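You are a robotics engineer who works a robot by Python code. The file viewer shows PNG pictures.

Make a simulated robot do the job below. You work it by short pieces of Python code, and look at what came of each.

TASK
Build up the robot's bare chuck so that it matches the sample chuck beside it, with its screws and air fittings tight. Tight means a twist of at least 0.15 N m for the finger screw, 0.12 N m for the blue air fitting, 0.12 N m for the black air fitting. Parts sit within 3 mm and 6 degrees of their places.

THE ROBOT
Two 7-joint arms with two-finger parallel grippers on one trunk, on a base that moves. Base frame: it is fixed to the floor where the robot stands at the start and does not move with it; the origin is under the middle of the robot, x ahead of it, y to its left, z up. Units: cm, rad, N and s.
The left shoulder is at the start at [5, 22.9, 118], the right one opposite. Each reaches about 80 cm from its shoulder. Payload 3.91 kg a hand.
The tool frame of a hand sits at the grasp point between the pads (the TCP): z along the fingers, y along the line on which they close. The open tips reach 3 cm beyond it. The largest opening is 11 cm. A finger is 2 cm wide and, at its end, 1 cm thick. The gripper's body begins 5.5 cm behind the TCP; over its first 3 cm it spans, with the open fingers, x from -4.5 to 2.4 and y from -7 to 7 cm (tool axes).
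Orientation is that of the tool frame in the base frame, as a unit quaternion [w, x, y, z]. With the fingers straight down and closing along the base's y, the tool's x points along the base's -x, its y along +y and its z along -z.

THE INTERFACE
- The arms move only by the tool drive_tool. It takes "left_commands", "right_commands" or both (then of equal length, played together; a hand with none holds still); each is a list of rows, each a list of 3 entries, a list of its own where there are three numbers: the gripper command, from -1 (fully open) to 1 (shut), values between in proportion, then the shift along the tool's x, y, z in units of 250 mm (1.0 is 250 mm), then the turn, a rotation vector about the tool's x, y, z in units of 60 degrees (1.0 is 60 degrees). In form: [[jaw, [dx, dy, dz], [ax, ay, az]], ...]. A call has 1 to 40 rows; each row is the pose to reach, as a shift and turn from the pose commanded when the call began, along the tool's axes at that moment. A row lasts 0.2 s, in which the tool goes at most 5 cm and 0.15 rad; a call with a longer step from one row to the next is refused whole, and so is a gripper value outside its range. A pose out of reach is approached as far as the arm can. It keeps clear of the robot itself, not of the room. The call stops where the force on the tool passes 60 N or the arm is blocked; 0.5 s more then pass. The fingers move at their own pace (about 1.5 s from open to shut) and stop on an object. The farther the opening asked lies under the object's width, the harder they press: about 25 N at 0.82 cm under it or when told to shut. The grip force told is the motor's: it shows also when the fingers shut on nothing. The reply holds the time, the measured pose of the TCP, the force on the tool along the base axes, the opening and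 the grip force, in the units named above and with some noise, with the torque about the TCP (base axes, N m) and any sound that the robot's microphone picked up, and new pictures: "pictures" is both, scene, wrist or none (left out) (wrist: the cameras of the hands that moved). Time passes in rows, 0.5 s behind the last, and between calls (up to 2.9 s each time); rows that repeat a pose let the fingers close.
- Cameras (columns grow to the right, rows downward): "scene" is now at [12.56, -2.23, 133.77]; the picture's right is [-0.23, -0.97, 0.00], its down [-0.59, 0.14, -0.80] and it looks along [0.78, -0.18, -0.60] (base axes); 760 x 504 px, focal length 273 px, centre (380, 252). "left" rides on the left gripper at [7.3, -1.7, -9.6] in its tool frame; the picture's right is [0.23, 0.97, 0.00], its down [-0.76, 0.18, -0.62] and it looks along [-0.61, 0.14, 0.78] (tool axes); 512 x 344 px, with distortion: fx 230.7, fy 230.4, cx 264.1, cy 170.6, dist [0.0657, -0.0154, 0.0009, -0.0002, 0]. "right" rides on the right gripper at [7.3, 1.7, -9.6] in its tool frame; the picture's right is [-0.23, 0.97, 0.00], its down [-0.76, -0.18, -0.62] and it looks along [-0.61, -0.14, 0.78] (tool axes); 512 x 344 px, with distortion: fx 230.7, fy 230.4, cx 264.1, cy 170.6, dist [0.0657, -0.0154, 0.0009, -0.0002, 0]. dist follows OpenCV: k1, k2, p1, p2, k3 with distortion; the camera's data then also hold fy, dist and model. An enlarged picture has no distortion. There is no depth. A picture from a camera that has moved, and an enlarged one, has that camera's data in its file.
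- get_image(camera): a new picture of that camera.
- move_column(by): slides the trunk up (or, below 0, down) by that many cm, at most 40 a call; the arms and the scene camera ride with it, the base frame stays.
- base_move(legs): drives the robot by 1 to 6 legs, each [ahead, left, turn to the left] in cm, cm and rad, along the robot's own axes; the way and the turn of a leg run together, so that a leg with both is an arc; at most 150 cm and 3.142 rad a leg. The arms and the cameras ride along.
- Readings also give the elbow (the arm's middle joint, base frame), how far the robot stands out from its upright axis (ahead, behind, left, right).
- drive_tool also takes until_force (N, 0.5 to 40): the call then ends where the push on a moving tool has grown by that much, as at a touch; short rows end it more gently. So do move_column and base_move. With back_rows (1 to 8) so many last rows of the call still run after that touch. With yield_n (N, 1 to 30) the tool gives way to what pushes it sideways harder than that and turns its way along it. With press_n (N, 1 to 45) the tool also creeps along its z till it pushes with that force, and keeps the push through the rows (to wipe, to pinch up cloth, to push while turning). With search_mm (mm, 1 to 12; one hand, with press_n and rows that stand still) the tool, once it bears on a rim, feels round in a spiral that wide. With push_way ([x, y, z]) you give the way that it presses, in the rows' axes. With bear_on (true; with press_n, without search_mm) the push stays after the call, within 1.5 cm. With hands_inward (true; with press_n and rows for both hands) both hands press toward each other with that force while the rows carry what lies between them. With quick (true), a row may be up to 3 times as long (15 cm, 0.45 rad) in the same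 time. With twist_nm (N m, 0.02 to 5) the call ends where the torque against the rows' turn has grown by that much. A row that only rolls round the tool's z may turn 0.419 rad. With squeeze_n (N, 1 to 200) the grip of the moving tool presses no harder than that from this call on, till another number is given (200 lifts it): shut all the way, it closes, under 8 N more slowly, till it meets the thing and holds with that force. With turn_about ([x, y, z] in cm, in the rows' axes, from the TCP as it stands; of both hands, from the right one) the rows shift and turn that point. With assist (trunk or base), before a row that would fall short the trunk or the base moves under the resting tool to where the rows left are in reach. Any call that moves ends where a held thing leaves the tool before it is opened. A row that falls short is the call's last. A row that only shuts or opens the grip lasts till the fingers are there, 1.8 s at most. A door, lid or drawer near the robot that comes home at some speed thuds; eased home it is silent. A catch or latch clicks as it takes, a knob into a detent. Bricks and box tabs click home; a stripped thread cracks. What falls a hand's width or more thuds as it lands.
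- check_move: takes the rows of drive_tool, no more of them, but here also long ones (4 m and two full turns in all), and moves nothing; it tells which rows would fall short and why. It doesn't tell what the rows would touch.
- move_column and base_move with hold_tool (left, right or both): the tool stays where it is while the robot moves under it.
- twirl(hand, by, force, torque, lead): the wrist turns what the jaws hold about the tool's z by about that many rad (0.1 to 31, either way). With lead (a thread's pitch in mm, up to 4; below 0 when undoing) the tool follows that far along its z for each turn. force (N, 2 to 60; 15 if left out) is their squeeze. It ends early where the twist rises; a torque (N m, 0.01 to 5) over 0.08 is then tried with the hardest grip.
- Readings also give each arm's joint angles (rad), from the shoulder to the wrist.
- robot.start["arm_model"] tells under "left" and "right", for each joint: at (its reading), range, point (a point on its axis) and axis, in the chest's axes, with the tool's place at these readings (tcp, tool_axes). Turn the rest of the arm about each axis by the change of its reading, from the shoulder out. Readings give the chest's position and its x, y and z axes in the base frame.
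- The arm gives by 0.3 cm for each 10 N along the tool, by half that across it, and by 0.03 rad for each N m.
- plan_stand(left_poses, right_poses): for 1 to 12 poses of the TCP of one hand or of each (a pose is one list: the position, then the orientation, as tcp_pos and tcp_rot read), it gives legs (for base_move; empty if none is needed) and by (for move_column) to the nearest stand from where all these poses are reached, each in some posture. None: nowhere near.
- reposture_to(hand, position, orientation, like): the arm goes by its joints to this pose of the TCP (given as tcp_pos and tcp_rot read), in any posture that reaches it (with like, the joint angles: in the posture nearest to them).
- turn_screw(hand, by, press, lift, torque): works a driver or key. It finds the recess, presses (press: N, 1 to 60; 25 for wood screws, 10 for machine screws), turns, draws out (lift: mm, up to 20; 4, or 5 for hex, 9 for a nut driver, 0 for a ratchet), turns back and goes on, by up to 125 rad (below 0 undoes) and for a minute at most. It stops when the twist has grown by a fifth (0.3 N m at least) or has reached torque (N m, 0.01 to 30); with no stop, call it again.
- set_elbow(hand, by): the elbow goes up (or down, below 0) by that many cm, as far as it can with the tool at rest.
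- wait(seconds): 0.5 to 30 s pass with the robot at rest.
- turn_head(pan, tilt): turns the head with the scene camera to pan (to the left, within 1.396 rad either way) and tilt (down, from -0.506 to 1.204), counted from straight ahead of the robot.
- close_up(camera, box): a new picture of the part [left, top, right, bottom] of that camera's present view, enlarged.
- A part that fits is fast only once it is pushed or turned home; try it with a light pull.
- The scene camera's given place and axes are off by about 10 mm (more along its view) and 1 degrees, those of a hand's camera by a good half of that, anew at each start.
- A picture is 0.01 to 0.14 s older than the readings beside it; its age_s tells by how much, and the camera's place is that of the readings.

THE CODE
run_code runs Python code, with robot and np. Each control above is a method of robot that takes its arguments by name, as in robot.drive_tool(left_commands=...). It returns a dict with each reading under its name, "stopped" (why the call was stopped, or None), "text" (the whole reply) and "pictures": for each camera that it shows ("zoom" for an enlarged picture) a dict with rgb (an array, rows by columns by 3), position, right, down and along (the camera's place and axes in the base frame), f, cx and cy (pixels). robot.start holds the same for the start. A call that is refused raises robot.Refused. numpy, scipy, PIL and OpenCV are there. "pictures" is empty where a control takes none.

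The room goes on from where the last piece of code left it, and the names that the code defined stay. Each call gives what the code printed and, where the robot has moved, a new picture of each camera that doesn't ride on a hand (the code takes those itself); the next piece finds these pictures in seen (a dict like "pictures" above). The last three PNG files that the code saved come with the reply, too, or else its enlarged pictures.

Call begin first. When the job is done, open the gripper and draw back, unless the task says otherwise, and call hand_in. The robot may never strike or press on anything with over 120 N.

Request:
begin()

```text
The code runs in /workdir/runs/start0.
clock: 0.0
left_tcp_pos: [50.65, 9.16, 121.27]
left_tcp_rot: [0.001, 0.0, 1.0, -0.001]
left_ft_force: [-0.7, -0.2, 0.8]
left_wrist_torque: [-0.01, 0.0, -0.03]
left_grip_width: 10.99
left_grip_force: 0.0
left_joint angles: [2.072, 0.323, -1.651, 1.201, -1.154, 1.813, -2.232]
left_elbow: [31.51, 30.84, 132.11]
right_tcp_pos: [35.65, -32.15, 122.41]
right_tcp_rot: [-0.001, -0.001, 1.0, 0.0]
right_ft_force: [0.2, 0.5, -0.5]
right_wrist_torque: [-0.01, -0.04, 0.0]
right_grip_width: 10.99
right_grip_force: 0.1
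right_joint angles: [-0.293, 2.128, 0.764, 1.857, -0.929, 1.768, -2.498]
right_elbow: [11.82, -48.59, 134.28]
trunk travel left (down, up): [-40.0, 10.3]
robot x, y, heading: [0.19, -0.28, 0.002]
stands out: [55.4, 29.5, 37.4, 55.8]
chest position: [-0.04, 0.04, 117.97]
chest axes: [[1.0, 0.0, 0.0], [0.0, 1.0, 0.0], [0.0, 0.0, 1.0]]
head pan, tilt: [-0.227, 0.649]
at 0 s; pictures: scene
```

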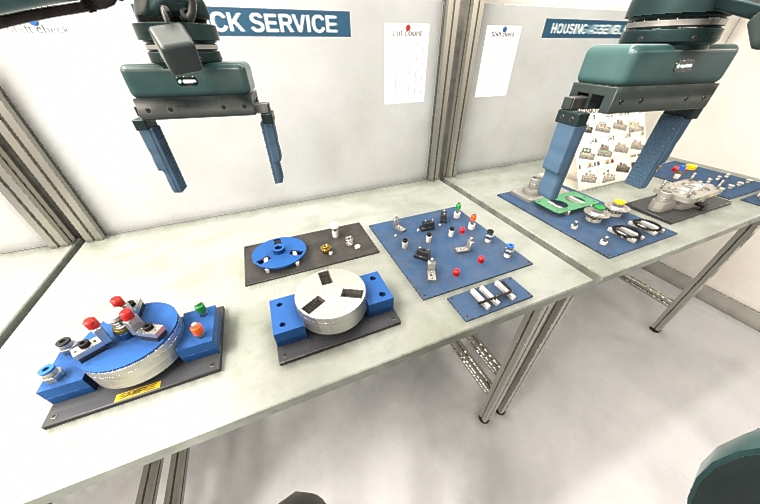

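```python
import pickle
from PIL import Image
print(robot.start.keys())
print(robot.start['arm_model'])
print(robot.start['text'] if 'text' in robot.start else '')
def zoom(cam,box,name):
    r=robot.close_up(camera=cam,box=box)
    p=r['pictures']['zoom']
    Image.fromarray(p['rgb']).save(name)
    return p
z1=zoom('scene',[20,270,240,440],'a.png')
z2=zoom('scene',[230,210,410,370],'b.png')
z3=zoom('scene',[360,190,550,330],'c.png')
print({k:v for k,v in z1.items() if k!='rgb'},z1['rgb'].shape)
```

```text
dict_keys(['stopped', 'text', 'clock', 'left_tcp_pos', 'left_tcp_rot', 'left_ft_force', 'left_wrist_torque', 'left_grip_width', 'left_grip_force', 'left_joint angles', 'left_elbow', 'right_tcp_pos', 'right_tcp_rot', 'right_ft_force', 'right_wrist_torque', 'right_grip_width', 'right_grip_force', 'right_joint angles', 'right_elbow', 'trunk travel left (down, up)', 'robot x, y, heading', 'stands out', 'chest position', 'chest axes', 'head pan, tilt', 'pictures', 'arm_model'])
{'left': {'at': [2.07136, 0.32358, -1.65143, 1.20079, -1.15314, 1.81287, -2.23158], 'range': [[-1.15192, 2.96706], [-0.40143, 2.56563], [-2.56563, 2.56563], [0.03491, 2.51327], [-2.86234, 2.86234], [-2.00713, 2.00713], [-3.00197, 3.00197]], 'point': [[5.0, 16.46, 0.0], [5.0, 22.9, 0.0], [12.74, 25.86, 4.23], [31.42, 30.87, 14.27], [38.46, 24.79, 17.37], [50.62, 9.16, 22.27], [50.63, 9.16, 16.77]], 'axis': [[0.0, -1.0, 0.0], [-0.4799, 0.0, 0.8773], [-0.8318, -0.318, -0.455], [0.4559, 0.0763, -0.8868], [-0.596, 0.7661, -0.2405], [0.7891, 0.6143, 0.0011], [-0.0014, -0.0001, 1.0]], 'slides': [False, False, False, False, False, False, False], 'tcp': [50.65, 9.16, 3.27], 'tool_axes': [[-1.0, -0.0007, -0.0014], [-0.0007, 1.0, 0.0001], [0.0014, 0.0001, -1.0]]}, 'right': {'at': [-0.29252, 2.12808, 0.76376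, 1.85703, -0.92939, 1.76872, -2.49687], 'range': [[-1.15192, 2.96706], [-0.40143, 2.56563], [-2.56563, 2.56563], [0.03491, 2.51327], [-2.86234, 2.86234], [-2.00713, 2.00713], [-3.00197, 3.00197]], 'point': [[5.0, -16.46, 0.0], [5.0, -22.9, 0.0], [6.42, -30.79, 4.71], [11.45, -48.48, 16.41], [19.74, -44.23, 19.46], [35.71, -32.18, 23.47], [35.71, -32.18, 17.97]], 'axis': [[0.0, -1.0, 0.0], [-0.9575, 0.0, 0.2884], [0.1526, -0.8487, 0.5064], [-0.4854, 0.382, 0.7864], [0.7827, 0.5906, 0.1963], [-0.6025, 0.7981, 0.0013], [-0.0011, 0.0008, -1.0]], 'slides': [False, False, False, False, False, False, False], 'tcp': [35.69, -32.17, 4.47], 'tool_axes': [[-1.0, -0.0019, 0.0011], [-0.0019, 1.0, 0.0008], [-0.0011, 0.0008, -1.0]]}}
clock: 0.0
left_tcp_pos: [50.65, 9.16, 121.27]
left_tcp_rot: [0.001, 0.0, 1.0, -0.001]
left_ft_force: [-0.7, -0.2, 0.8]
left_wrist_torque: [-0.01, 0.0, -0.03]
left_grip_width: 10.99
left_grip_force: 0.0
left_joint angles: [2.072, 0.323, -1.651, 1.201, -1.154, 1.813, -2.232]
left_elbow: [31.51, 30.84, 132.11]
right_tcp_pos: [35.65, -32.15, 122.41]
right_tcp_rot: [-0.001, -0.001, 1.0, 0.0]
right_ft_force: [0.2, 0.5, -0.5]
right_wrist_torque: [-0.01, -0.04, 0.0]
right_grip_width: 10.99
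right_grip_force: 0.1
right_joint angles: [-0.293, 2.128, 0.764, 1.857, -0.929, 1.768, -2.498]
right_elbow: [11.82, -48.59, 134.28]
trunk travel left (down, up): [-40.0, 10.3]
robot x, y, heading: [0.19, -0.28, 0.002]
stands out: [55.4, 29.5, 37.4, 55.8]
chest position: [-0.04, 0.04, 117.97]
chest axes: [[1.0, 0.0, 0.0], [0.0, 1.0, 0.0], [0.0, 0.0, 1.0]]
head pan, tilt: [-0.227, 0.649]
{'position': array([ 12.56,  -2.23, 133.77]), 'right': array([-0.2256, -0.9742,  0.    ]), 'down': array([-0.5885,  0.1363, -0.7969]), 'along': array([ 0.7764, -0.1798, -0.6041]), 'f': 810.6, 'cx': 1121.2, 'cy': -53.4, 'age_s': 0.051} (504, 760, 3)
at 0 s; pictures: a.png, b.png, c.png
```

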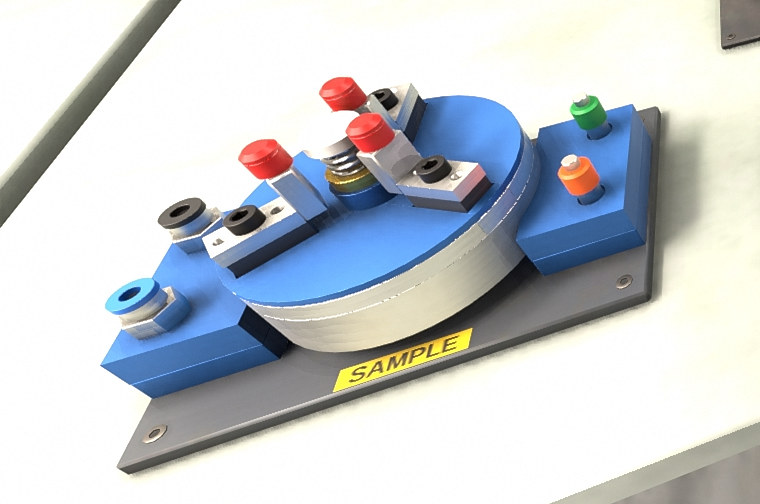

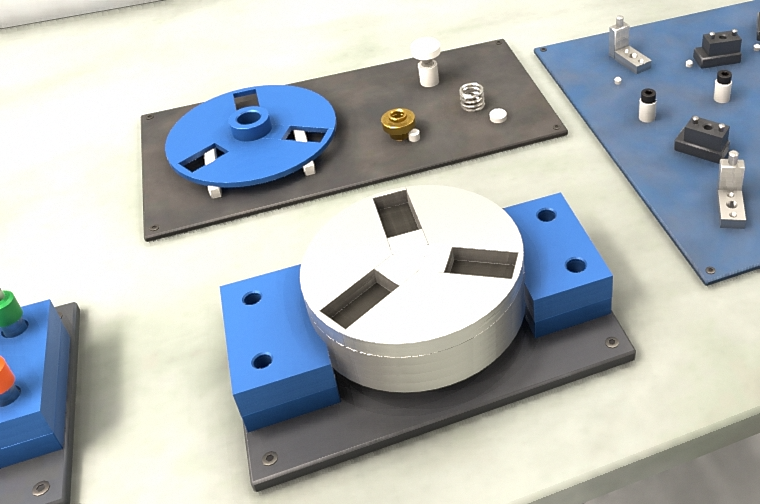

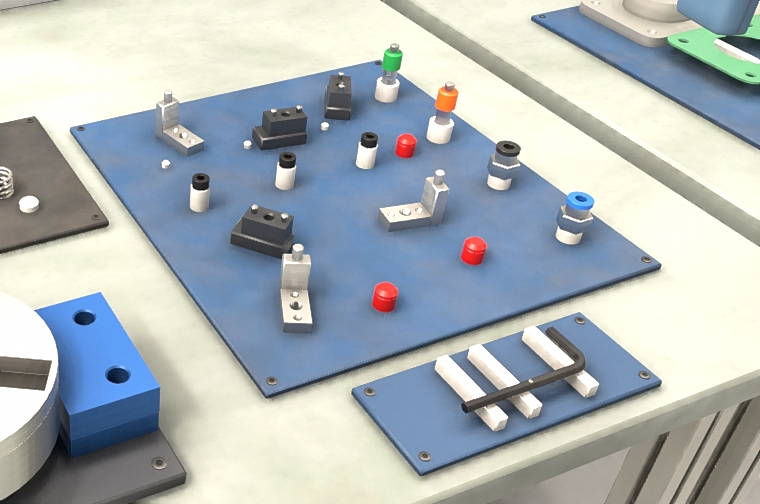

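```python
z1=zoom('scene',[50,285,177,370],'a.png')
z2=zoom('scene',[240,212,380,298],'b.png')
z3=zoom('scene',[385,195,525,290],'c.png')
```

```text
at 0 s; pictures: a.png, b.png, c.png
```

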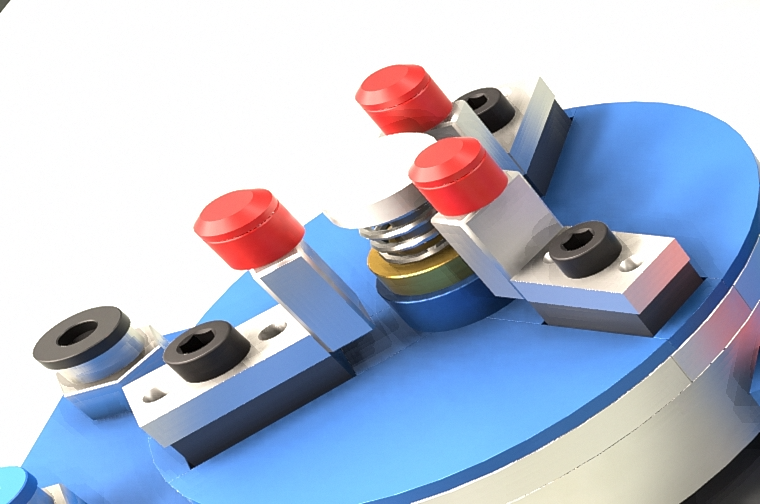

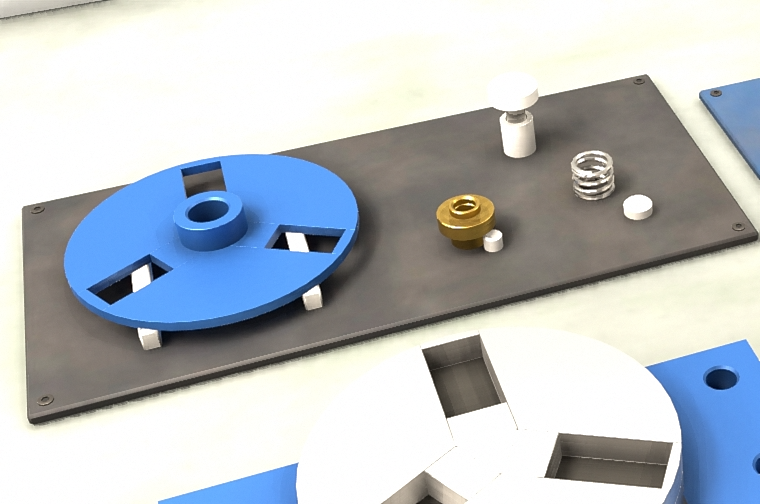

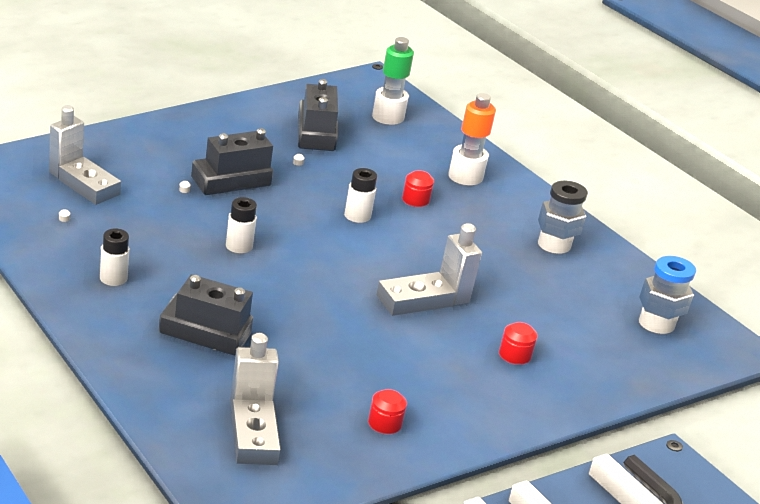

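```python
lib = r'''
import numpy as np, cv2, pickle
from PIL import Image, ImageDraw
from scipy.spatial.transform import Rotation as Rot
np.set_printoptions(precision=3,suppress=True,linewidth=150)
def q2R(q): return Rot.from_quat([q[1],q[2],q[3],q[0]]).as_matrix()
def R2q(R):
    q=Rot.from_matrix(R).as_quat(); return [float(q[3]),float(q[0]),float(q[1]),float(q[2])]
def Rz(a): return Rot.from_rotvec([0,0,a]).as_matrix()
def Rx(a): return Rot.from_rotvec([a,0,0]).as_matrix()
def Ry(a): return Rot.from_rotvec([0,a,0]).as_matrix()
R0=np.array([[-1.,0,0],[0,1,0],[0,0,-1]])
def down(yaw_deg): return Rz(np.radians(yaw_deg))@R0
def yaw_of(R):
    return np.degrees(np.arctan2(-R[1,0],-R[0,0]))
def ray(p,u,v):
    if p.get('dist') is not None:
        K=np.array([[p['f'],0,p['cx']],[0,p.get('fy',p['f']),p['cy']],[0,0,1]])
        x,y=cv2.undistortPoints(np.array([[[u,v]]],float),K,np.array(p['dist'],float))[0,0]
    else:
        x=(u-p['cx'])/p['f']; y=(v-p['cy'])/p.get('fy',p['f'])
    d=np.array(p['right'])*x+np.array(p['down'])*y+np.array(p['along'])
    return np.array(p['position'],float),d/np.linalg.norm(d)
def onz(p,u,v,z):
    o,d=ray(p,u,v); return o+d*(z-o[2])/d[2]
def proj(p,X):
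    X=np.atleast_2d(np.array(X,float))-np.array(p['position'])
    x=X@np.array(p['right']);y=X@np.array(p['down']);z=X@np.array(p['along'])
    x=x/z;y=y/z
    if p.get('dist') is not None:
        k1,k2,p1,p2,k3=p['dist'];r2=x*x+y*y
        rad=1+k1*r2+k2*r2**2+k3*r2**3
        x,y=x*rad+2*p1*x*y+p2*(r2+2*x*x), y*rad+p1*(r2+2*y*y)+2*p2*x*y
    return np.stack([x*p['f']+p['cx'],y*p.get('fy',p['f'])+p['cy']],1)
def tri(obs):
    A=np.zeros((3,3));b=np.zeros(3)
    rs=[ray(*o) for o in obs]
    for o,d in rs:
        M=np.eye(3)-np.outer(d,d);A+=M;b+=M@o
    X=np.linalg.solve(A,b)
    return X,np.array([np.linalg.norm(np.cross(X-o,d)) for o,d in rs])
def save(p,name,scale=1):
    im=Image.fromarray(p['rgb'] if isinstance(p,dict) else p)
    if scale!=1: im=im.resize((int(im.width*scale),int(im.height*scale)),Image.LANCZOS)
    im.save(name)
'''
open('lib.py','w').write(lib); exec(lib)
r=robot.get_image(camera='left'); pl=r['pictures']['left']; print(r['text']); print({k:v for k,v in pl.items() if k!='rgb'})
r=robot.get_image(camera='right'); pr=r['pictures']['right']
print(r.keys())
save(pl,'a.png',1.5); save(pr,'b.png',1.5)
```

```text
taken
{'position': array([ 43.19,   7.54, 130.82]), 'right': array([-0.229,  0.974, -0.   ]), 'down': array([0.762, 0.179, 0.623]), 'along': array([ 0.606,  0.142, -0.782]), 'f': 230.7, 'cx': 264.1, 'cy': 170.6, 'fy': 230.4, 'dist': array([ 0.066, -0.015,  0.001, -0.   ,  0.   ]), 'model': 'radial', 'age_s': 0.034}
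dict_keys(['stopped', 'text', 'taken', 'pictures'])
at 0 s; pictures: a.png, b.png
```

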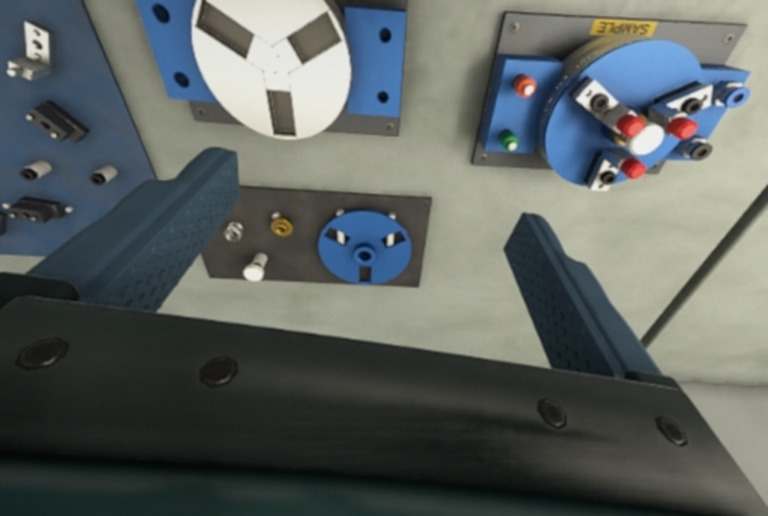

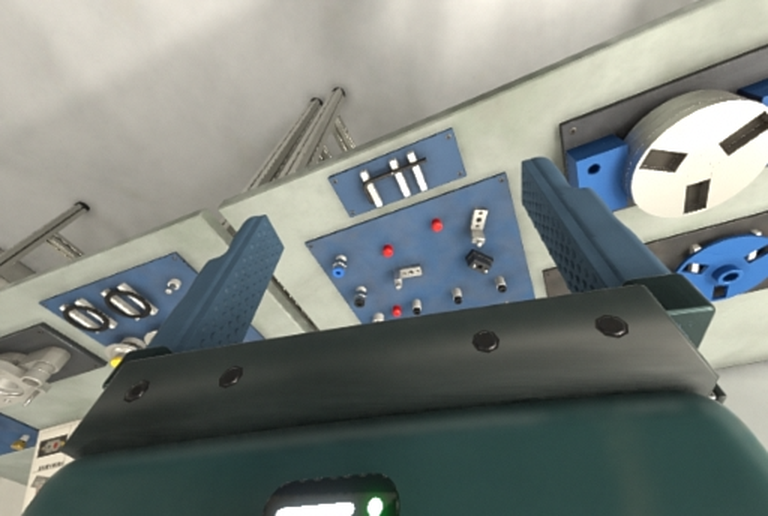

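```python
ps=robot.start['pictures']['scene']
print(tri([(pl,365/1.5,254/1.5),(z2,208,208),(pr,732/1.5,275/1.5)]))
print(tri([(pl,282/1.5,227/1.5),(z2,465,205)]))
print('redcap',tri([(pr,437/1.5,225/1.5),(z3,388,403)]))
print('redcap',tri([(pr,388/1.5,250/1.5),(z3,518,335)]))
print('plate screw',tri([(pl,389/1.5,126/1.5),(z2,0,0)]))
print('sample screw',tri([(pl,516/1.5,27/1.5),(ps,200.5,365)]), tri([(pl,729/1.5,39/1.5),(ps,55,415)]))
```

```text
(array([74.285, 10.304, 91.858]), array([0.198, 0.266, 0.149]))
(array([72.127, -1.438, 91.765]), array([0.008, 0.008]))
redcap (array([ 56.052, -30.864,  91.144]), array([0.015, 0.015]))
redcap (array([ 58.474, -38.523,  91.702]), array([0.049, 0.049]))
plate screw (array([ 47.718,   8.343, 116.737]), array([0.035, 0.035]))
sample screw (array([44.191, 20.573, 90.622]), array([1.003, 1.003])) (array([41.118, 41.118, 89.264]), array([0.254, 0.254]))
at 0 s; pictures: none, as the robot has not moved
```

```python
lib2=r'''
def ortho(p,z,x0,x1,y0,y1,res=10,grid=5,cam_up=False):
    # image rows: x from x1 (top) to x0 ; cols: y from y1 (left) to y0
    H=int((x1-x0)*res);W=int((y1-y0)*res)
    xs=x1-(np.arange(H)+.5)/res; ys=y1-(np.arange(W)+.5)/res
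    X,Y=np.meshgrid(xs,ys,indexing='ij')
    P=np.stack([X.ravel(),Y.ravel(),np.full(X.size,z)],1)
    uv=proj(p,P).astype(np.float32)
    bad=((P-np.array(p['position']))@np.array(p['along']))<=0
    uv[bad]=-100
    im=cv2.remap(np.ascontiguousarray(p['rgb']),uv[:,0].reshape(H,W),uv[:,1].reshape(H,W),cv2.INTER_CUBIC)
    if grid:
        for x in np.arange(np.ceil(x0/grid)*grid,x1,grid):
            r=int(round((x1-x)*res-.5)); 
            if 0<=r<H: im[r,::3]=(255,255,0); cv2.putText(im,'%g'%round(x,2),(2,r-2),0,0.4,(255,0,255),1)
        for y in np.arange(np.ceil(y0/grid)*grid,y1,grid):
            c=int(round((y1-y)*res-.5)); 
            if 0<=c<W: im[::3,c]=(255,255,0); cv2.putText(im,'%g'%round(y,2),(c+2,12),0,0.4,(255,0,255),1)
    return im
'''
open('lib.py','a').write(lib2); exec(lib2)
save(ortho(ps,89.5,20,100,-65,55,res=9,grid=10),'a.png')
r=robot.turn_head(pan=0,tilt=1.2)
print(r['text'])
```

```text
clock: 1.4
left_tcp_pos: [50.65, 9.16, 121.27]
left_tcp_rot: [0.001, 0.0, 1.0, -0.001]
left_ft_force: [0.3, 0.8, -0.2]
left_wrist_torque: [0.0, 0.03, 0.0]
left_grip_width: 10.99
left_grip_force: 0.1
left_joint angles: [2.072, 0.323, -1.651, 1.201, -1.154, 1.813, -2.232]
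left_elbow: [31.51, 30.84, 132.11]
right_tcp_pos: [35.65, -32.15, 122.41]
right_tcp_rot: [-0.001, -0.001, 1.0, 0.0]
right_ft_force: [-0.3, -0.2, 0.0]
right_wrist_torque: [-0.01, 0.02, 0.02]
right_grip_width: 10.99
right_grip_force: 0.0
right_joint angles: [-0.293, 2.128, 0.764, 1.857, -0.929, 1.768, -2.498]
right_elbow: [11.82, -48.59, 134.28]
trunk travel left (down, up): [-40.0, 10.3]
robot x, y, heading: [0.19, -0.28, 0.002]
stands out: [55.4, 29.5, 37.4, 55.8]
chest position: [-0.04, 0.04, 117.97]
chest axes: [[1.0, 0.0, 0.0], [0.0, 1.0, 0.0], [0.0, 0.0, 1.0]]
head pan, tilt: [0.0, 1.199]
at 1 s; pictures: scene, a.png
```

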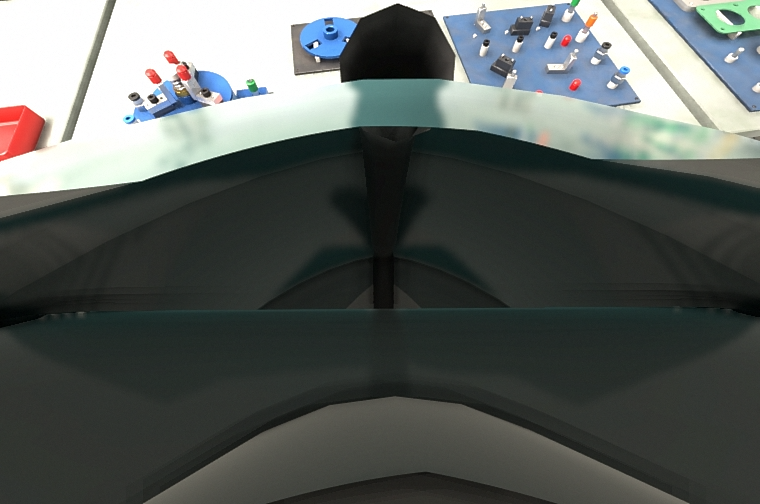

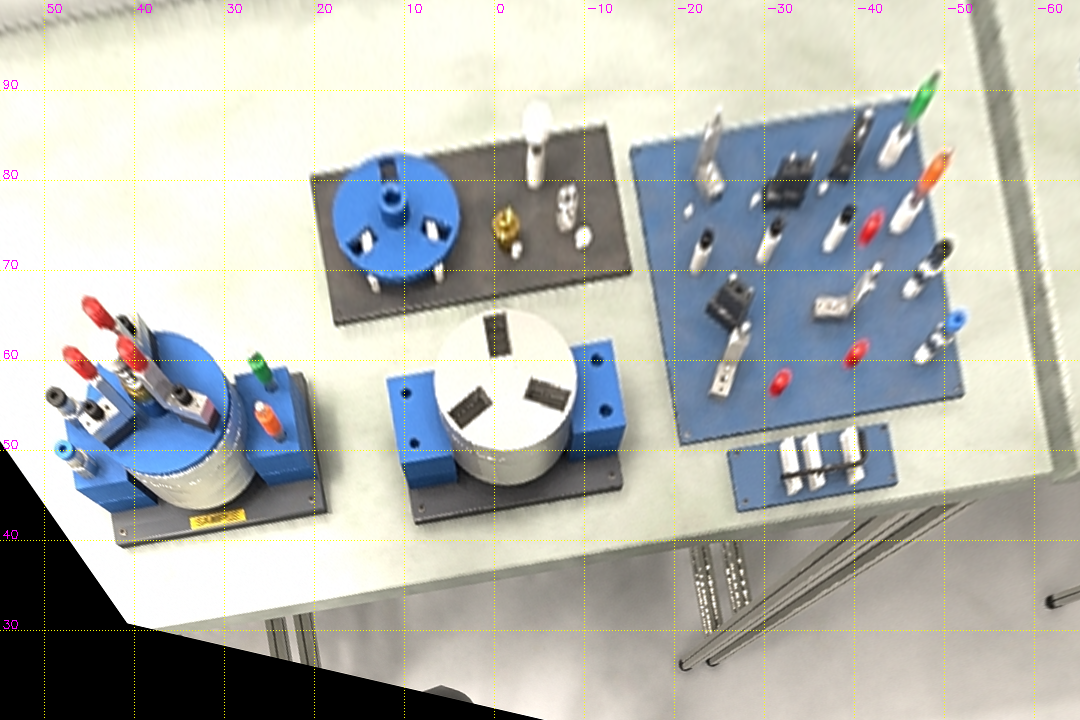

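```python
r=robot.turn_head(pan=0,tilt=0.7)
def P(x,y,z,yaw=10): return [x,y,z]+R2q(down(yaw))
for name,kw in [('R all',dict(right_poses=[P(82,-44,92),P(53,-1,96),P(53,-1,106),P(80,-4,93),P(60,-47,92),P(51,8,95)])),
  ('R mat',dict(right_poses=[P(82,-44,92),P(53,-1,96),P(53,-1,106),P(60,-47,92)])),
  ('both',dict(right_poses=[P(82,-44,92),P(53,-1,96),P(53,-1,106),P(60,-47,92)],left_poses=[P(74,10,92),P(80,-4,93),P(53,-1,96)])),
  ('L',dict(left_poses=[P(74,10,92),P(80,-4,93),P(53,-1,96)]))]:
    try:
        r=robot.plan_stand(**kw); print(name,r['text'])
    except Exception as e: print(name,e)
for uv in [(485,420),(500,412),(655,330)]: print(onz(ps,*uv,0))
```

```text
R all legs: [[22.5, -15.0, 0.0], [0.0, 0.0, 0.524]]
by: 0.0
R mat legs: [[22.5, -15.0, 0.0], [0.0, 0.0, 0.262]]
by: 0.0
both legs: [[22.5, -15.0, 0.0]]
by: 0.0
L legs: [[15.0, -15.0, 0.0], [0.0, 0.0, -0.524]]
by: 0.0
[ 52.691 -59.734   0.   ]
[ 54.17  -68.165   0.   ]
[  73.952 -182.555    0.   ]
at 3 s; pictures: scene
```

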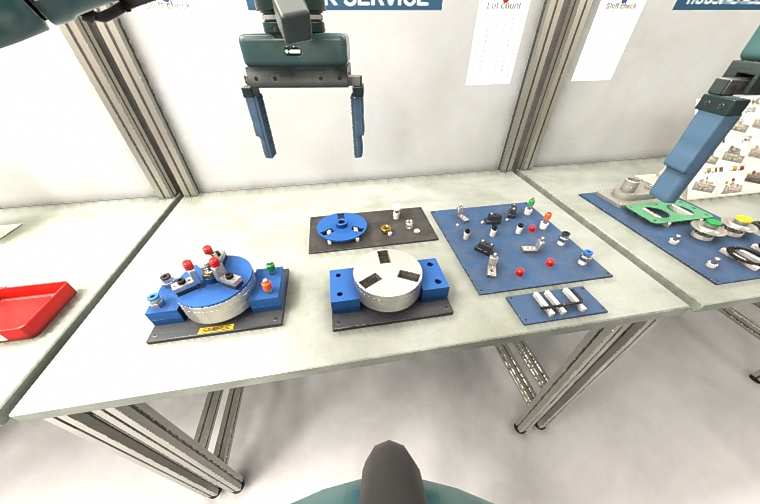

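```python
import time
lib3=r'''
S={}; JAW={'left':-1.,'right':-1.}
def upd(r):
    for k,v in r.items():
        if k not in('pictures',): S[k]=v
    return r
def pose(h): return np.array(S[h+'_tcp_pos'],float), q2R(S[h+'_tcp_rot'])
def w2j(w): return float(np.clip(1-w/5.5,-1,1))
def brief(h,r=None):
    p,R=pose(h)
    tilt=Rot.from_matrix(R@down(yaw_of(R)).T).as_rotvec()
    s=f"{h} p={p} yaw={yaw_of(R):.1f} tilt={np.degrees(tilt[:2]).round(1)} F={S[h+'_ft_force']} T={S[h+'_wrist_torque']} w={S[h+'_grip_width']} g={S[h+'_grip_force']} stop={S.get('stopped')}"
    if r is not None:
        std=('clock','left_','right_','trunk travel','robot x','stands out','chest ','head pan')
        ex=[l for l in r['text'].split('\n') if l.strip() and not l.startswith(std)]
        if ex: s+=' | '+' ; '.join(ex)
    print(s)
def mkrows(h,wps,jaw=None,step=4.0,astep=0.13,start=None):
    p0,Rs=pose(h) if start is None else start
    j=JAW[h] if jaw is None else jaw
    rows=[];pp,Rp=p0,Rs
    for (p,R) in wps:
        p=pp if p is None else np.array(p,float); R=Rp if R is None else R
        rv=Rot.from_matrix(Rp.T@R).as_rotvec()
        n=max(1,int(np.ceil(max(np.linalg.norm(p-pp)/step,np.linalg.norm(rv)/astep))))
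        for i in range(1,n+1):
            pi=pp+(p-pp)*i/n; Ri=Rp@Rot.from_rotvec(rv*i/n).as_matrix()
            rows.append([j,(Rs.T@(pi-p0)/25).tolist(),(Rot.from_matrix(Rs.T@Ri).as_rotvec()/(np.pi/3)).tolist()])
        pp,Rp=p,R
    return rows
def drive(h,rows,q=False,**kw):
    r=upd(robot.drive_tool(**{h+'_commands':rows},**kw)); JAW[h]=rows[-1][0]
    if not q or r['stopped']: brief(h,r)
    return r
def go(h,p=None,R=None,w=None,step=4.0,astep=0.13,hold=0,q=False,**kw):
    rows=mkrows(h,[(p,R)],None if w is None else w2j(w),step,astep)
    rows+= [rows[-1]]*hold
    if len(rows)>40: raise Exception('too many rows %d'%len(rows))
    return drive(h,rows,q=q,**kw)
def path(h,wps,w=None,step=4.0,astep=0.13,hold=0,q=False,**kw):
    rows=mkrows(h,wps,None if w is None else w2j(w),step,astep)
    rows+= [rows[-1]]*hold
    if len(rows)>40: raise Exception('too many rows %d'%len(rows))
    return drive(h,rows,q=q,**kw)
def rel(h,d,**kw):
    p,R=pose(h); return go(h,p+np.array(d,float),None,**kw)
def chk(h,wps):
    rows=mkrows(h,wps,None,8,0.3)
    r=robot.check_move(**{h+'_commands':rows}); return r['text']
def grip(h,w,**kw):
    return drive(h,[[w2j(w),[0,0,0],[0,0,0]]],**kw)
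def rd(t=0.5):
    return upd(robot.wait(seconds=t))
CAMP={'left':np.array([7.3,-1.7,-9.6]),'right':np.array([7.3,1.7,-9.6])}
def _o(M):
    U,_,V=np.linalg.svd(M); return U@V
CAMR={'left':_o(np.array([[0.23,0.97,0],[-0.76,0.18,-0.62],[-0.61,0.14,0.78]]).T),'right':_o(np.array([[-0.23,0.97,0],[-0.76,-0.18,-0.62],[-0.61,-0.14,0.78]]).T)}
def viewpos(h,T,R,dist,uv=(264,120)):
    d=np.array([(uv[0]-264.1)/230.7,(uv[1]-170.6)/230.4,1]);d/=np.linalg.norm(d)
    d=R@CAMR[h]@d
    return np.array(T,float)-d*dist-R@CAMP[h]
PICS=[]
def snap(h):
    p=robot.get_image(camera=h)['pictures'][h]; p['hand']=h
    if h!='scene': p['tcp']=pose(h)
    if p.get('dist') is not None: p['dist']=[0.0657,-0.0154,0.0009,-0.0002,0]
    p['nom']={k:np.array(p[k]) for k in('position','right','down','along')}
    fix(p); PICS.append(p); p['id']=len(PICS)-1
    return p
def zm(h,box):
    p=robot.close_up(camera=h,box=[int(round(b)) for b in box])['pictures']['zoom']; p['hand']=h
    if h!='scene': p['tcp']=pose(h)
    p['nom']={k:np.array(p[k]) for k in('position','right','down','along')}
    fix(p); PICS.append(p); p['id']=len(PICS)-1
    return p
CAL={}
def fix(p):
    n=p['nom'];h=p['hand']
    if h in CAL:
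        M=_o(np.stack([n['right'],n['down'],n['along']],1))
        dr,dt=CAL[h]
        p['position']=n['position']+M@dt
        M=M@Rot.from_rotvec(dr).as_matrix()
        p['right'],p['down'],p['along']=M.T
    return p
def zat(h,T,size,ref=None):
    # zoom on world point T, size = box width in cm at that distance
    if ref is None: ref=snap(h)
    u,v=proj(ref,T)[0]; z=(np.array(T)-ref['position'])@ref['along']
    H,W=ref['rgb'].shape[:2]
    w=min(W,size*ref['f']/z); hh=w*H/W
    l=np.clip(u-w/2,0,W-w);t=np.clip(v-hh/2,0,H-hh)
    return zm(h,[l,t,l+w,t+hh])
'''
open('lib.py','a').write(lib3); exec(lib3)
rd(); brief('left'); brief('right')
T=[48,33,96]
R=down(10)@Ry(np.radians(20))
print(R@CAMR['left'][:,2])
p=viewpos('left',T,R,24); print(p, chk('left',[(p,R)]))
```

```text
left p=[ 50.65   9.16 121.27] yaw=0.0 tilt=[-0.1 -0.1] F=[-0.1, 0.3, -0.7] T=[-0.01, 0.01, 0.0] w=10.99 g=0.0 stop=None
right p=[ 35.65 -32.15 122.41] yaw=0.1 tilt=[-0.   0.1] F=[0.6, 0.1, -0.2] T=[0.0, 0.02, 0.0] w=10.99 g=0.0 stop=None
[ 0.274  0.192 -0.942]
[ 49.337  32.541 108.249] every row is in reach
at 3 s; pictures: scene
```

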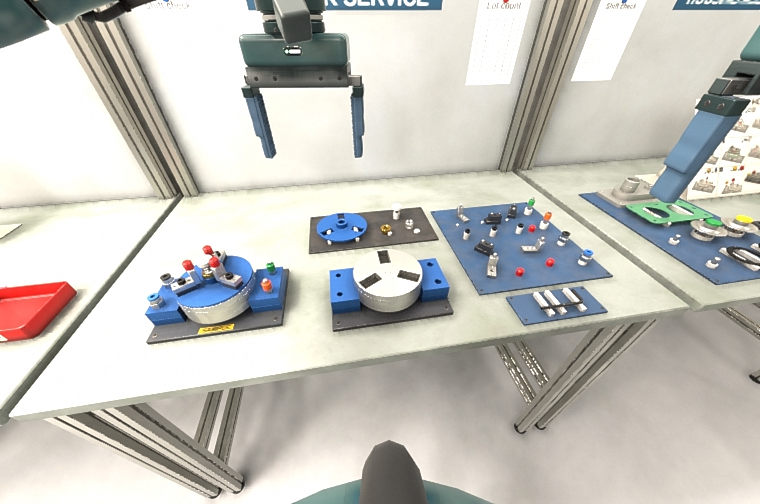

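```python
p=viewpos('left',T,R,26)
go('left',p,R,hold=2)
a=snap('left'); save(a,'a.png',1.5)
z=zat('left',T,26,a); save(z,'b.png')
print(z['rgb'].shape,{k:v for k,v in z.items() if k not in('rgb','nom','tcp')})
```

```text
left p=[ 49.04  32.25 110.21] yaw=10.0 tilt=[-3.5 19.9] F=[-0.3, -0.2, 0.1] T=[0.02, 0.0, -0.01] w=10.99 g=0.2 stop=None | left joints allow a turn about the tool's z of: [0.524, -5.585]
(346, 512, 3) {'position': array([ 45.84,  30.08, 121.7 ]), 'right': array([-0.378,  0.922,  0.08 ]), 'down': array([0.885, 0.334, 0.324]), 'along': array([ 0.272,  0.194, -0.942]), 'f': 506.8, 'cx': 259.3, 'cy': 279.5, 'age_s': 0.03, 'hand': 'left', 'id': 1}
at 5 s; pictures: scene, a.png, b.png
```

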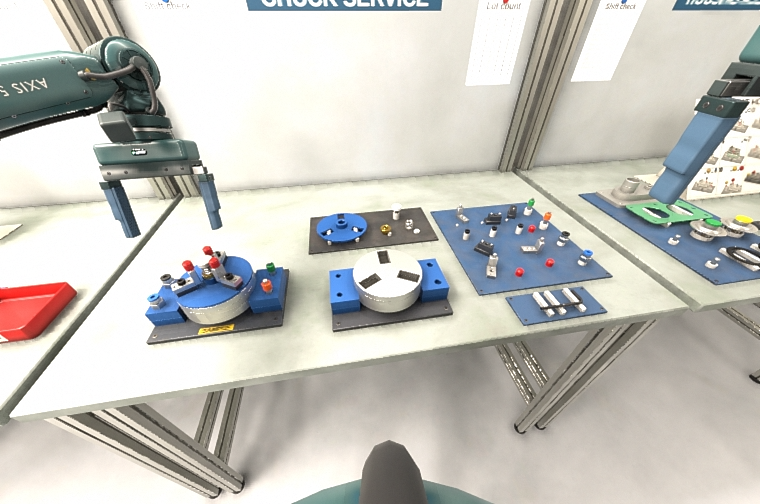

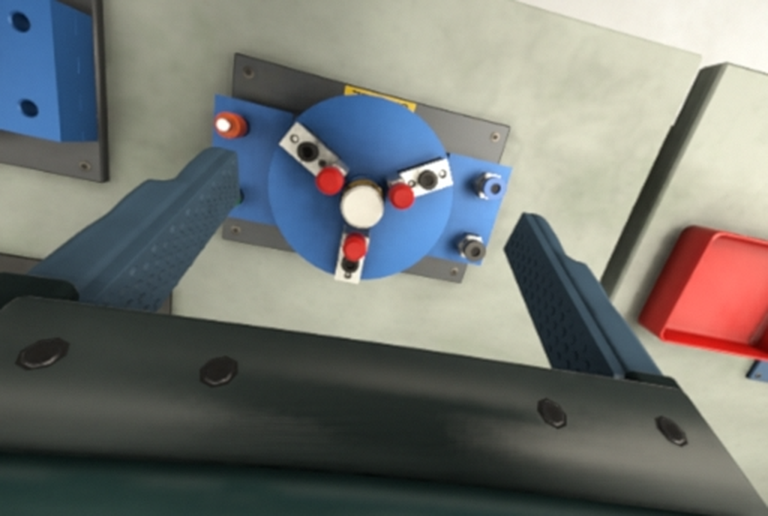

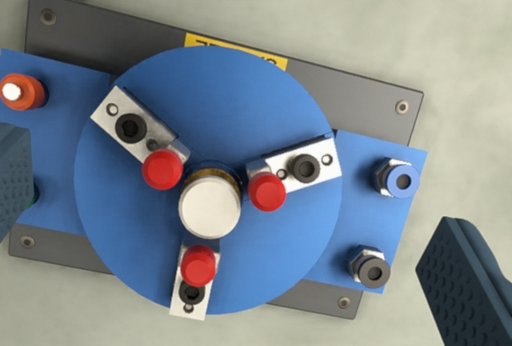

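```python
T=[48.3,32.5,97]
sv=[]
R=down(10)@Ry(np.radians(-15))
p=viewpos('left',T,R,22,uv=(264,90)); print(p,chk('left',[(p,R)]))
go('left',p,R,hold=2)
a=snap('left'); save(a,'a.png',1.5)
z=zat('left',T,11,a); save(z,'b.png',2); sv.append((a,z))
z=zat('left',T,24,a); save(z,'c.png',2); sv.append((a,z))
```

```text
[ 45.64   32.107 107.836] every row is in reach
left p=[ 45.84  32.08 107.84] yaw=10.2 tilt=[  2.6 -15.1] F=[-0.5, -0.2, -0.3] T=[-0.01, 0.03, -0.02] w=10.99 g=0.1 stop=None | left joints allow a turn about the tool's z of: [0.698, -5.061]
at 7 s; pictures: scene, a.png, b.png, c.png
```

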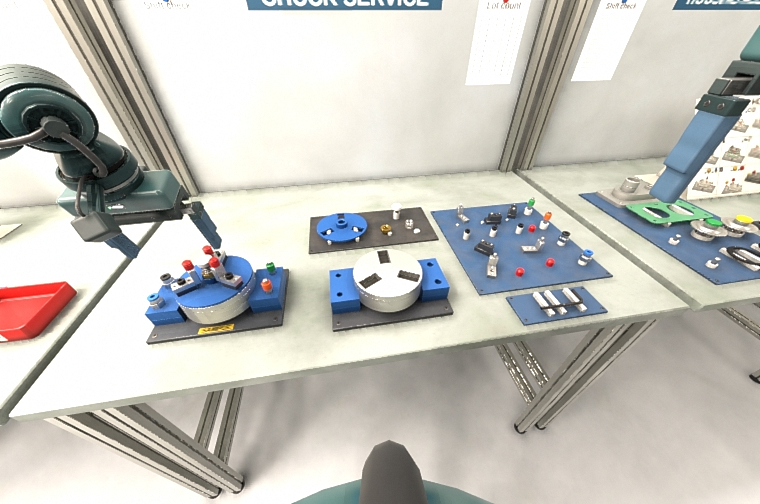

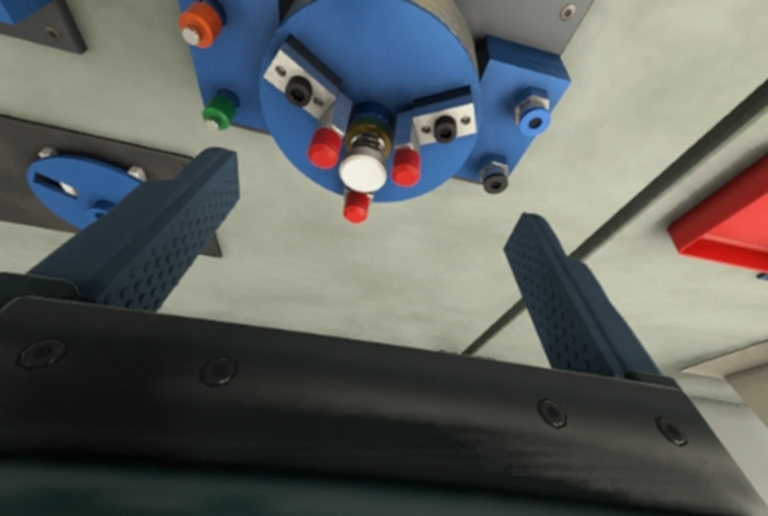

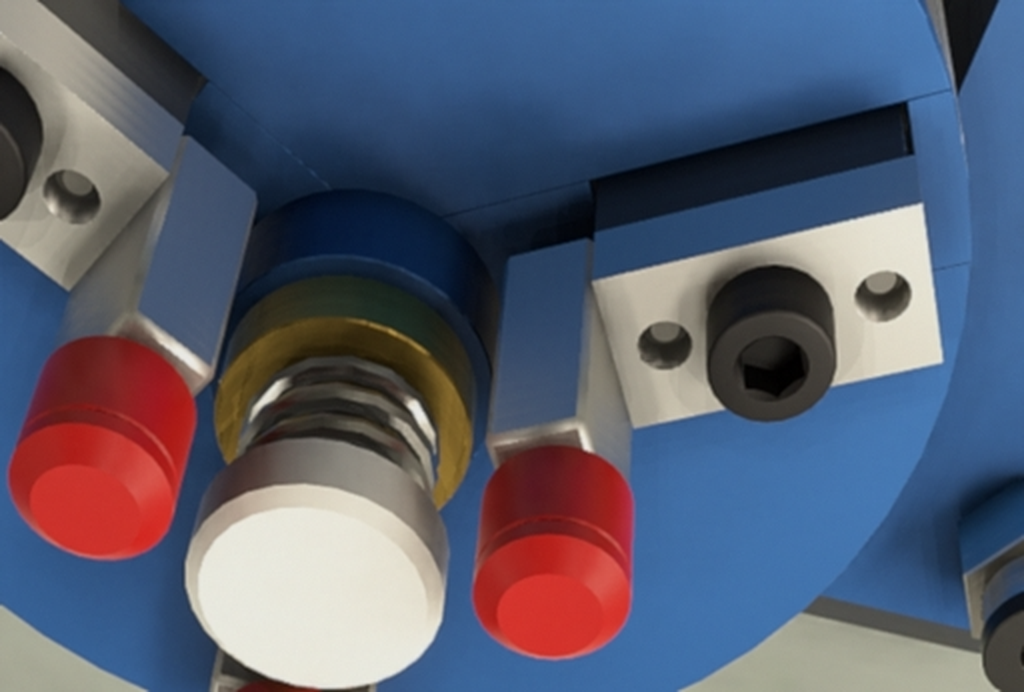

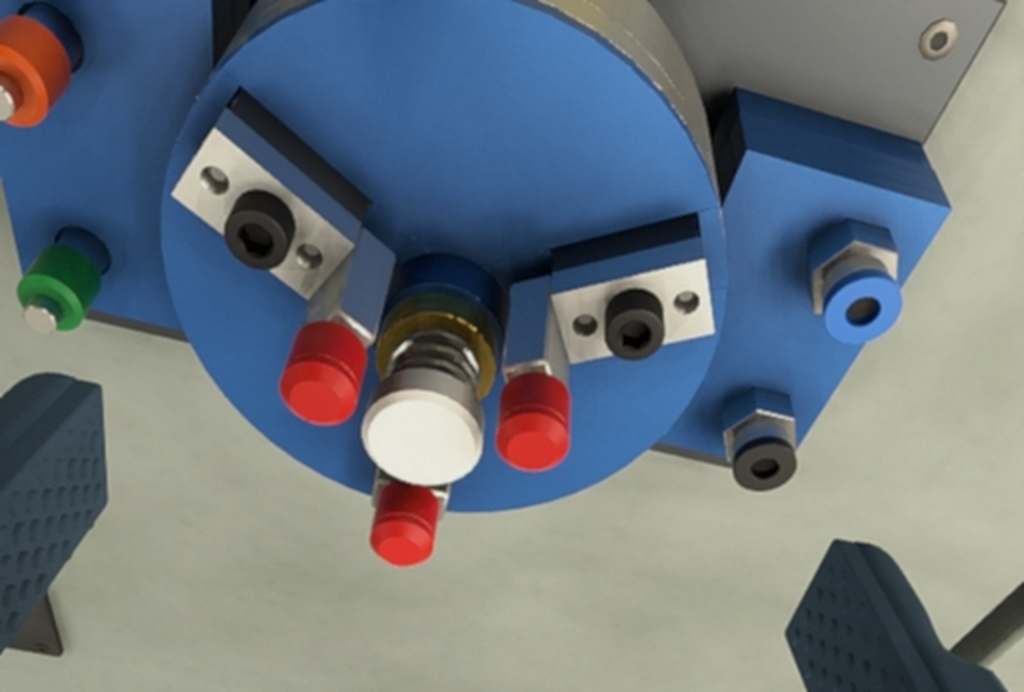

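```python
T=[48.6,32.5,97]
R=down(10)@Ry(np.radians(30))
p=viewpos('left',T,R,24,uv=(250,120)); print(p,chk('left',[(p,R)]))
rel('left',[0,0,3],q=True)
go('left',p,R,hold=2)
a=snap('left')
z=zat('left',T,17,a); save(z,'a.png',2); sv.append((a,z))
R=down(-50)@Ry(np.radians(-15))
p=viewpos('left',T,R,25,uv=(264,110)); print(p,chk('left',[(p,R)]))
go('left',p,R,hold=2)
a=snap('left')
z=zat('left',T,24,a); save(z,'b.png',2); sv.append((a,z))
z=zat('left',T,11,a); save(z,'c.png',2); sv.append((a,z))
print(S['left_joint angles'])
```

```text
[ 51.49   33.723 108.966] every row is in reach
left p=[ 51.58  33.76 108.89] yaw=10.2 tilt=[-5.  29.7] F=[-0.1, 0.0, 0.6] T=[0.04, -0.04, 0.01] w=10.99 g=0.1 stop=None | left joints allow a turn about the tool's z of: [0.175, -5.76]
[ 44.371  36.653 109.151] left hand would fall short: row 3, 4, 5 (row 3: joint 7 at its end (1 is at the shoulder); short by 0.6 cm and 0.105 rad; another posture of the arm reaches the last pose; with assist the robot looks for a place from which the rows are in reach)
left p=[ 47.5   35.03 109.04] yaw=-23.1 tilt=[-3.4  6.8] F=[0.7, -0.2, -0.3] T=[-0.02, -0.02, 0.01] w=10.99 g=0.2 stop=None | left hand out of reach, approached as far as the arm can: row 6 (row 6: joint 6, 7 at its end (1 is at the shoulder); short by 0.4 cm and 0.07 rad) ; left joints allow a turn about the tool's z of: [0.0, -5.934]
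[1.524, 0.976, -1.162, 1.478, -1.517, 2.011, -3.009]
at 12 s; pictures: scene, a.png, b.png, c.png
```

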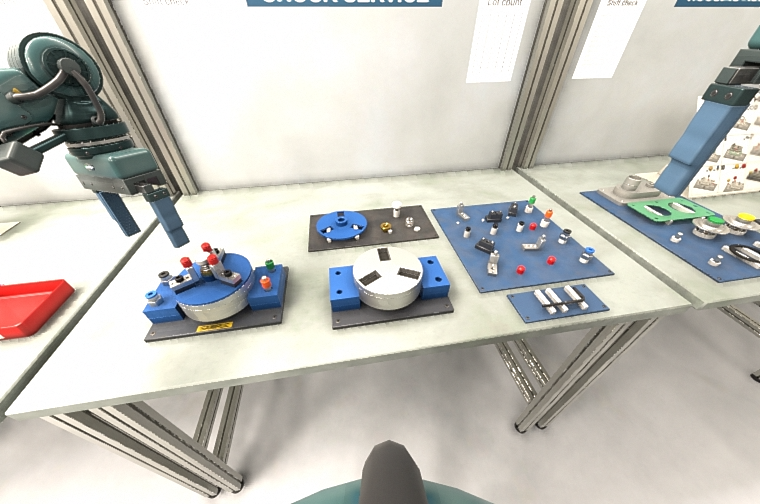

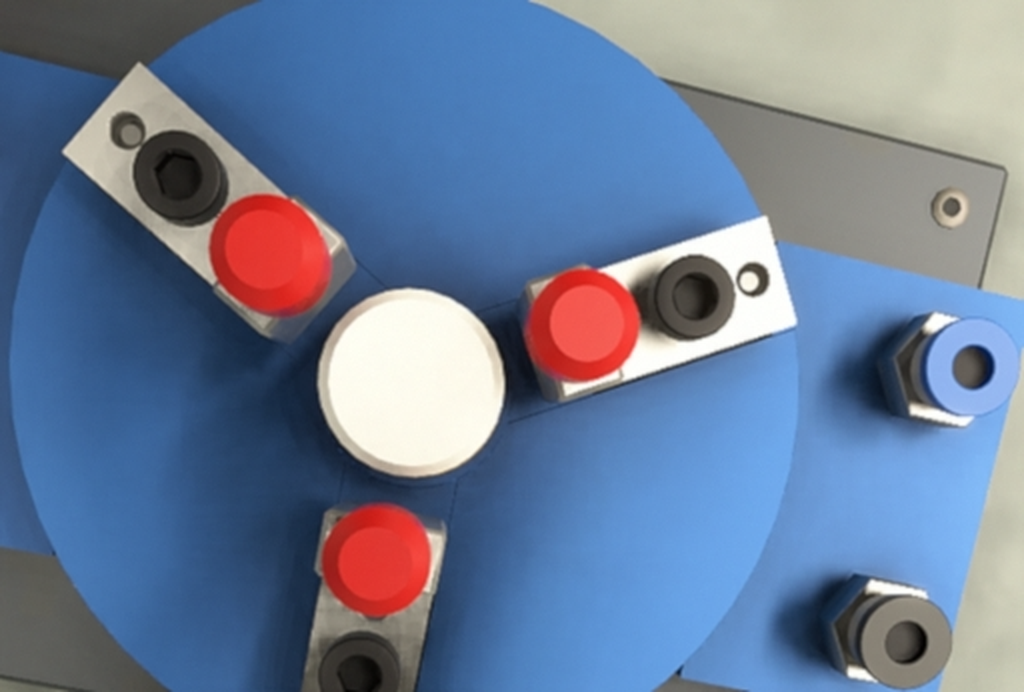

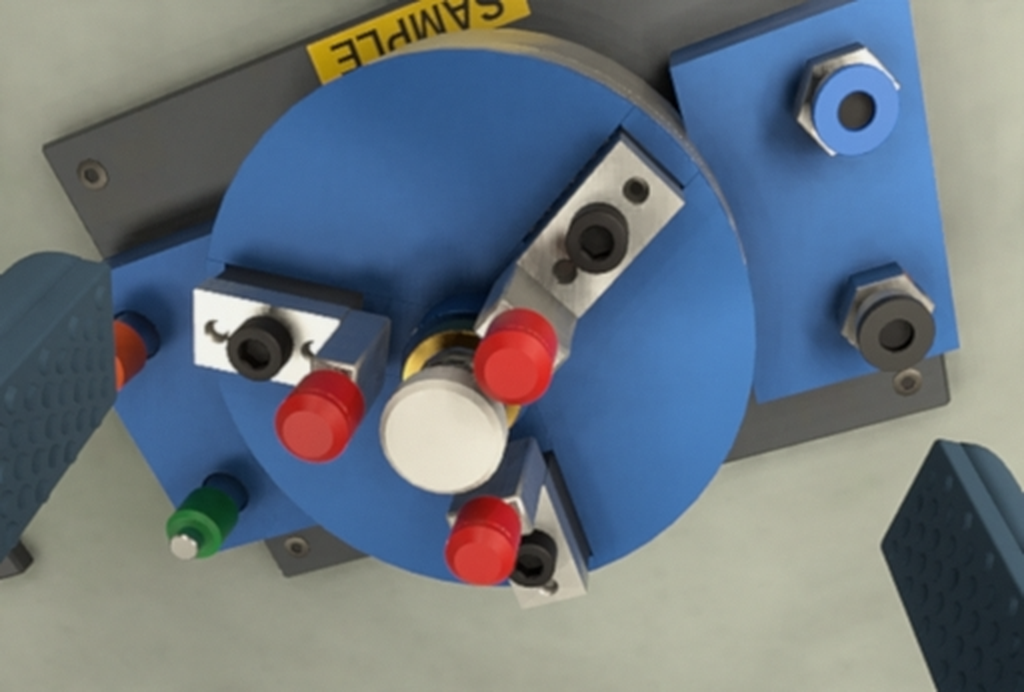

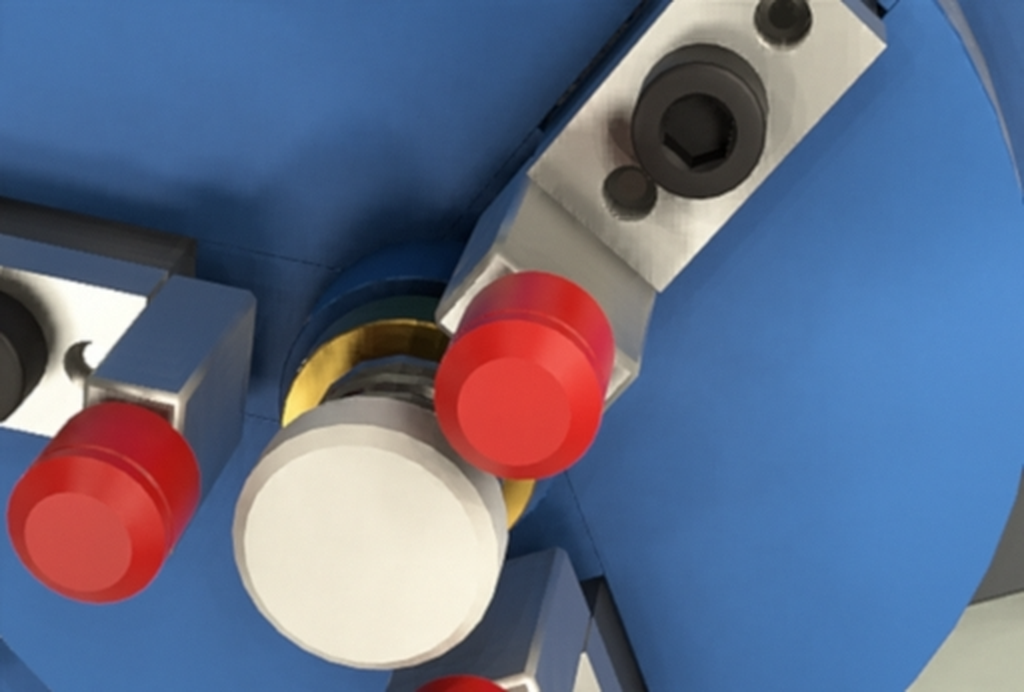

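```python
def ok(h,wps):
    t=chk(h,wps)
    if not t.startswith('every row is in reach'): print('CHECK:',t); return False
    return True
def cgo(h,p,R,**kw):
    if not ok(h,[(p,R)]): raise Exception('unreachable')
    return go(h,p,R,**kw)
R=down(90)@Ry(np.radians(-5))
p=viewpos('left',T,R,26,uv=(250,120))
cgo('left',p,R,hold=2)
a=snap('left')
z=zat('left',T,26,a); save(z,'a.png',2); sv.append((a,z))
z=zat('left',[49.5,23.5,94.5],11,a); save(z,'b.png',2); sv.append((a,z))
R=down(170)@Ry(np.radians(5))
p=viewpos('left',T,R,26,uv=(250,120))
cgo('left',p,R,hold=2)
a=snap('left')
z=zat('left',T,28,a); save(z,'c.png',2); sv.append((a,z))
print(S['left_joint angles'])
```

```text
left p=[ 47.92  27.26 110.24] yaw=90.3 tilt=[ 5.  -0.2] F=[-0.6, -0.2, 0.3] T=[0.02, 0.0, 0.03] w=10.99 g=0.0 stop=None | left joints allow a turn about the tool's z of: [2.094, -3.84]
left p=[ 51.54  31.37 111.11] yaw=170.0 tilt=[-1.  -4.9] F=[0.5, -1.2, 0.2] T=[-0.01, 0.01, 0.03] w=10.99 g=0.0 stop=None | left joints allow a turn about the tool's z of: [3.316, -2.618]
[1.819, 0.916, -1.527, 1.491, -1.47, 1.742, 0.414]
at 18 s; pictures: scene, a.png, b.png, c.png
```

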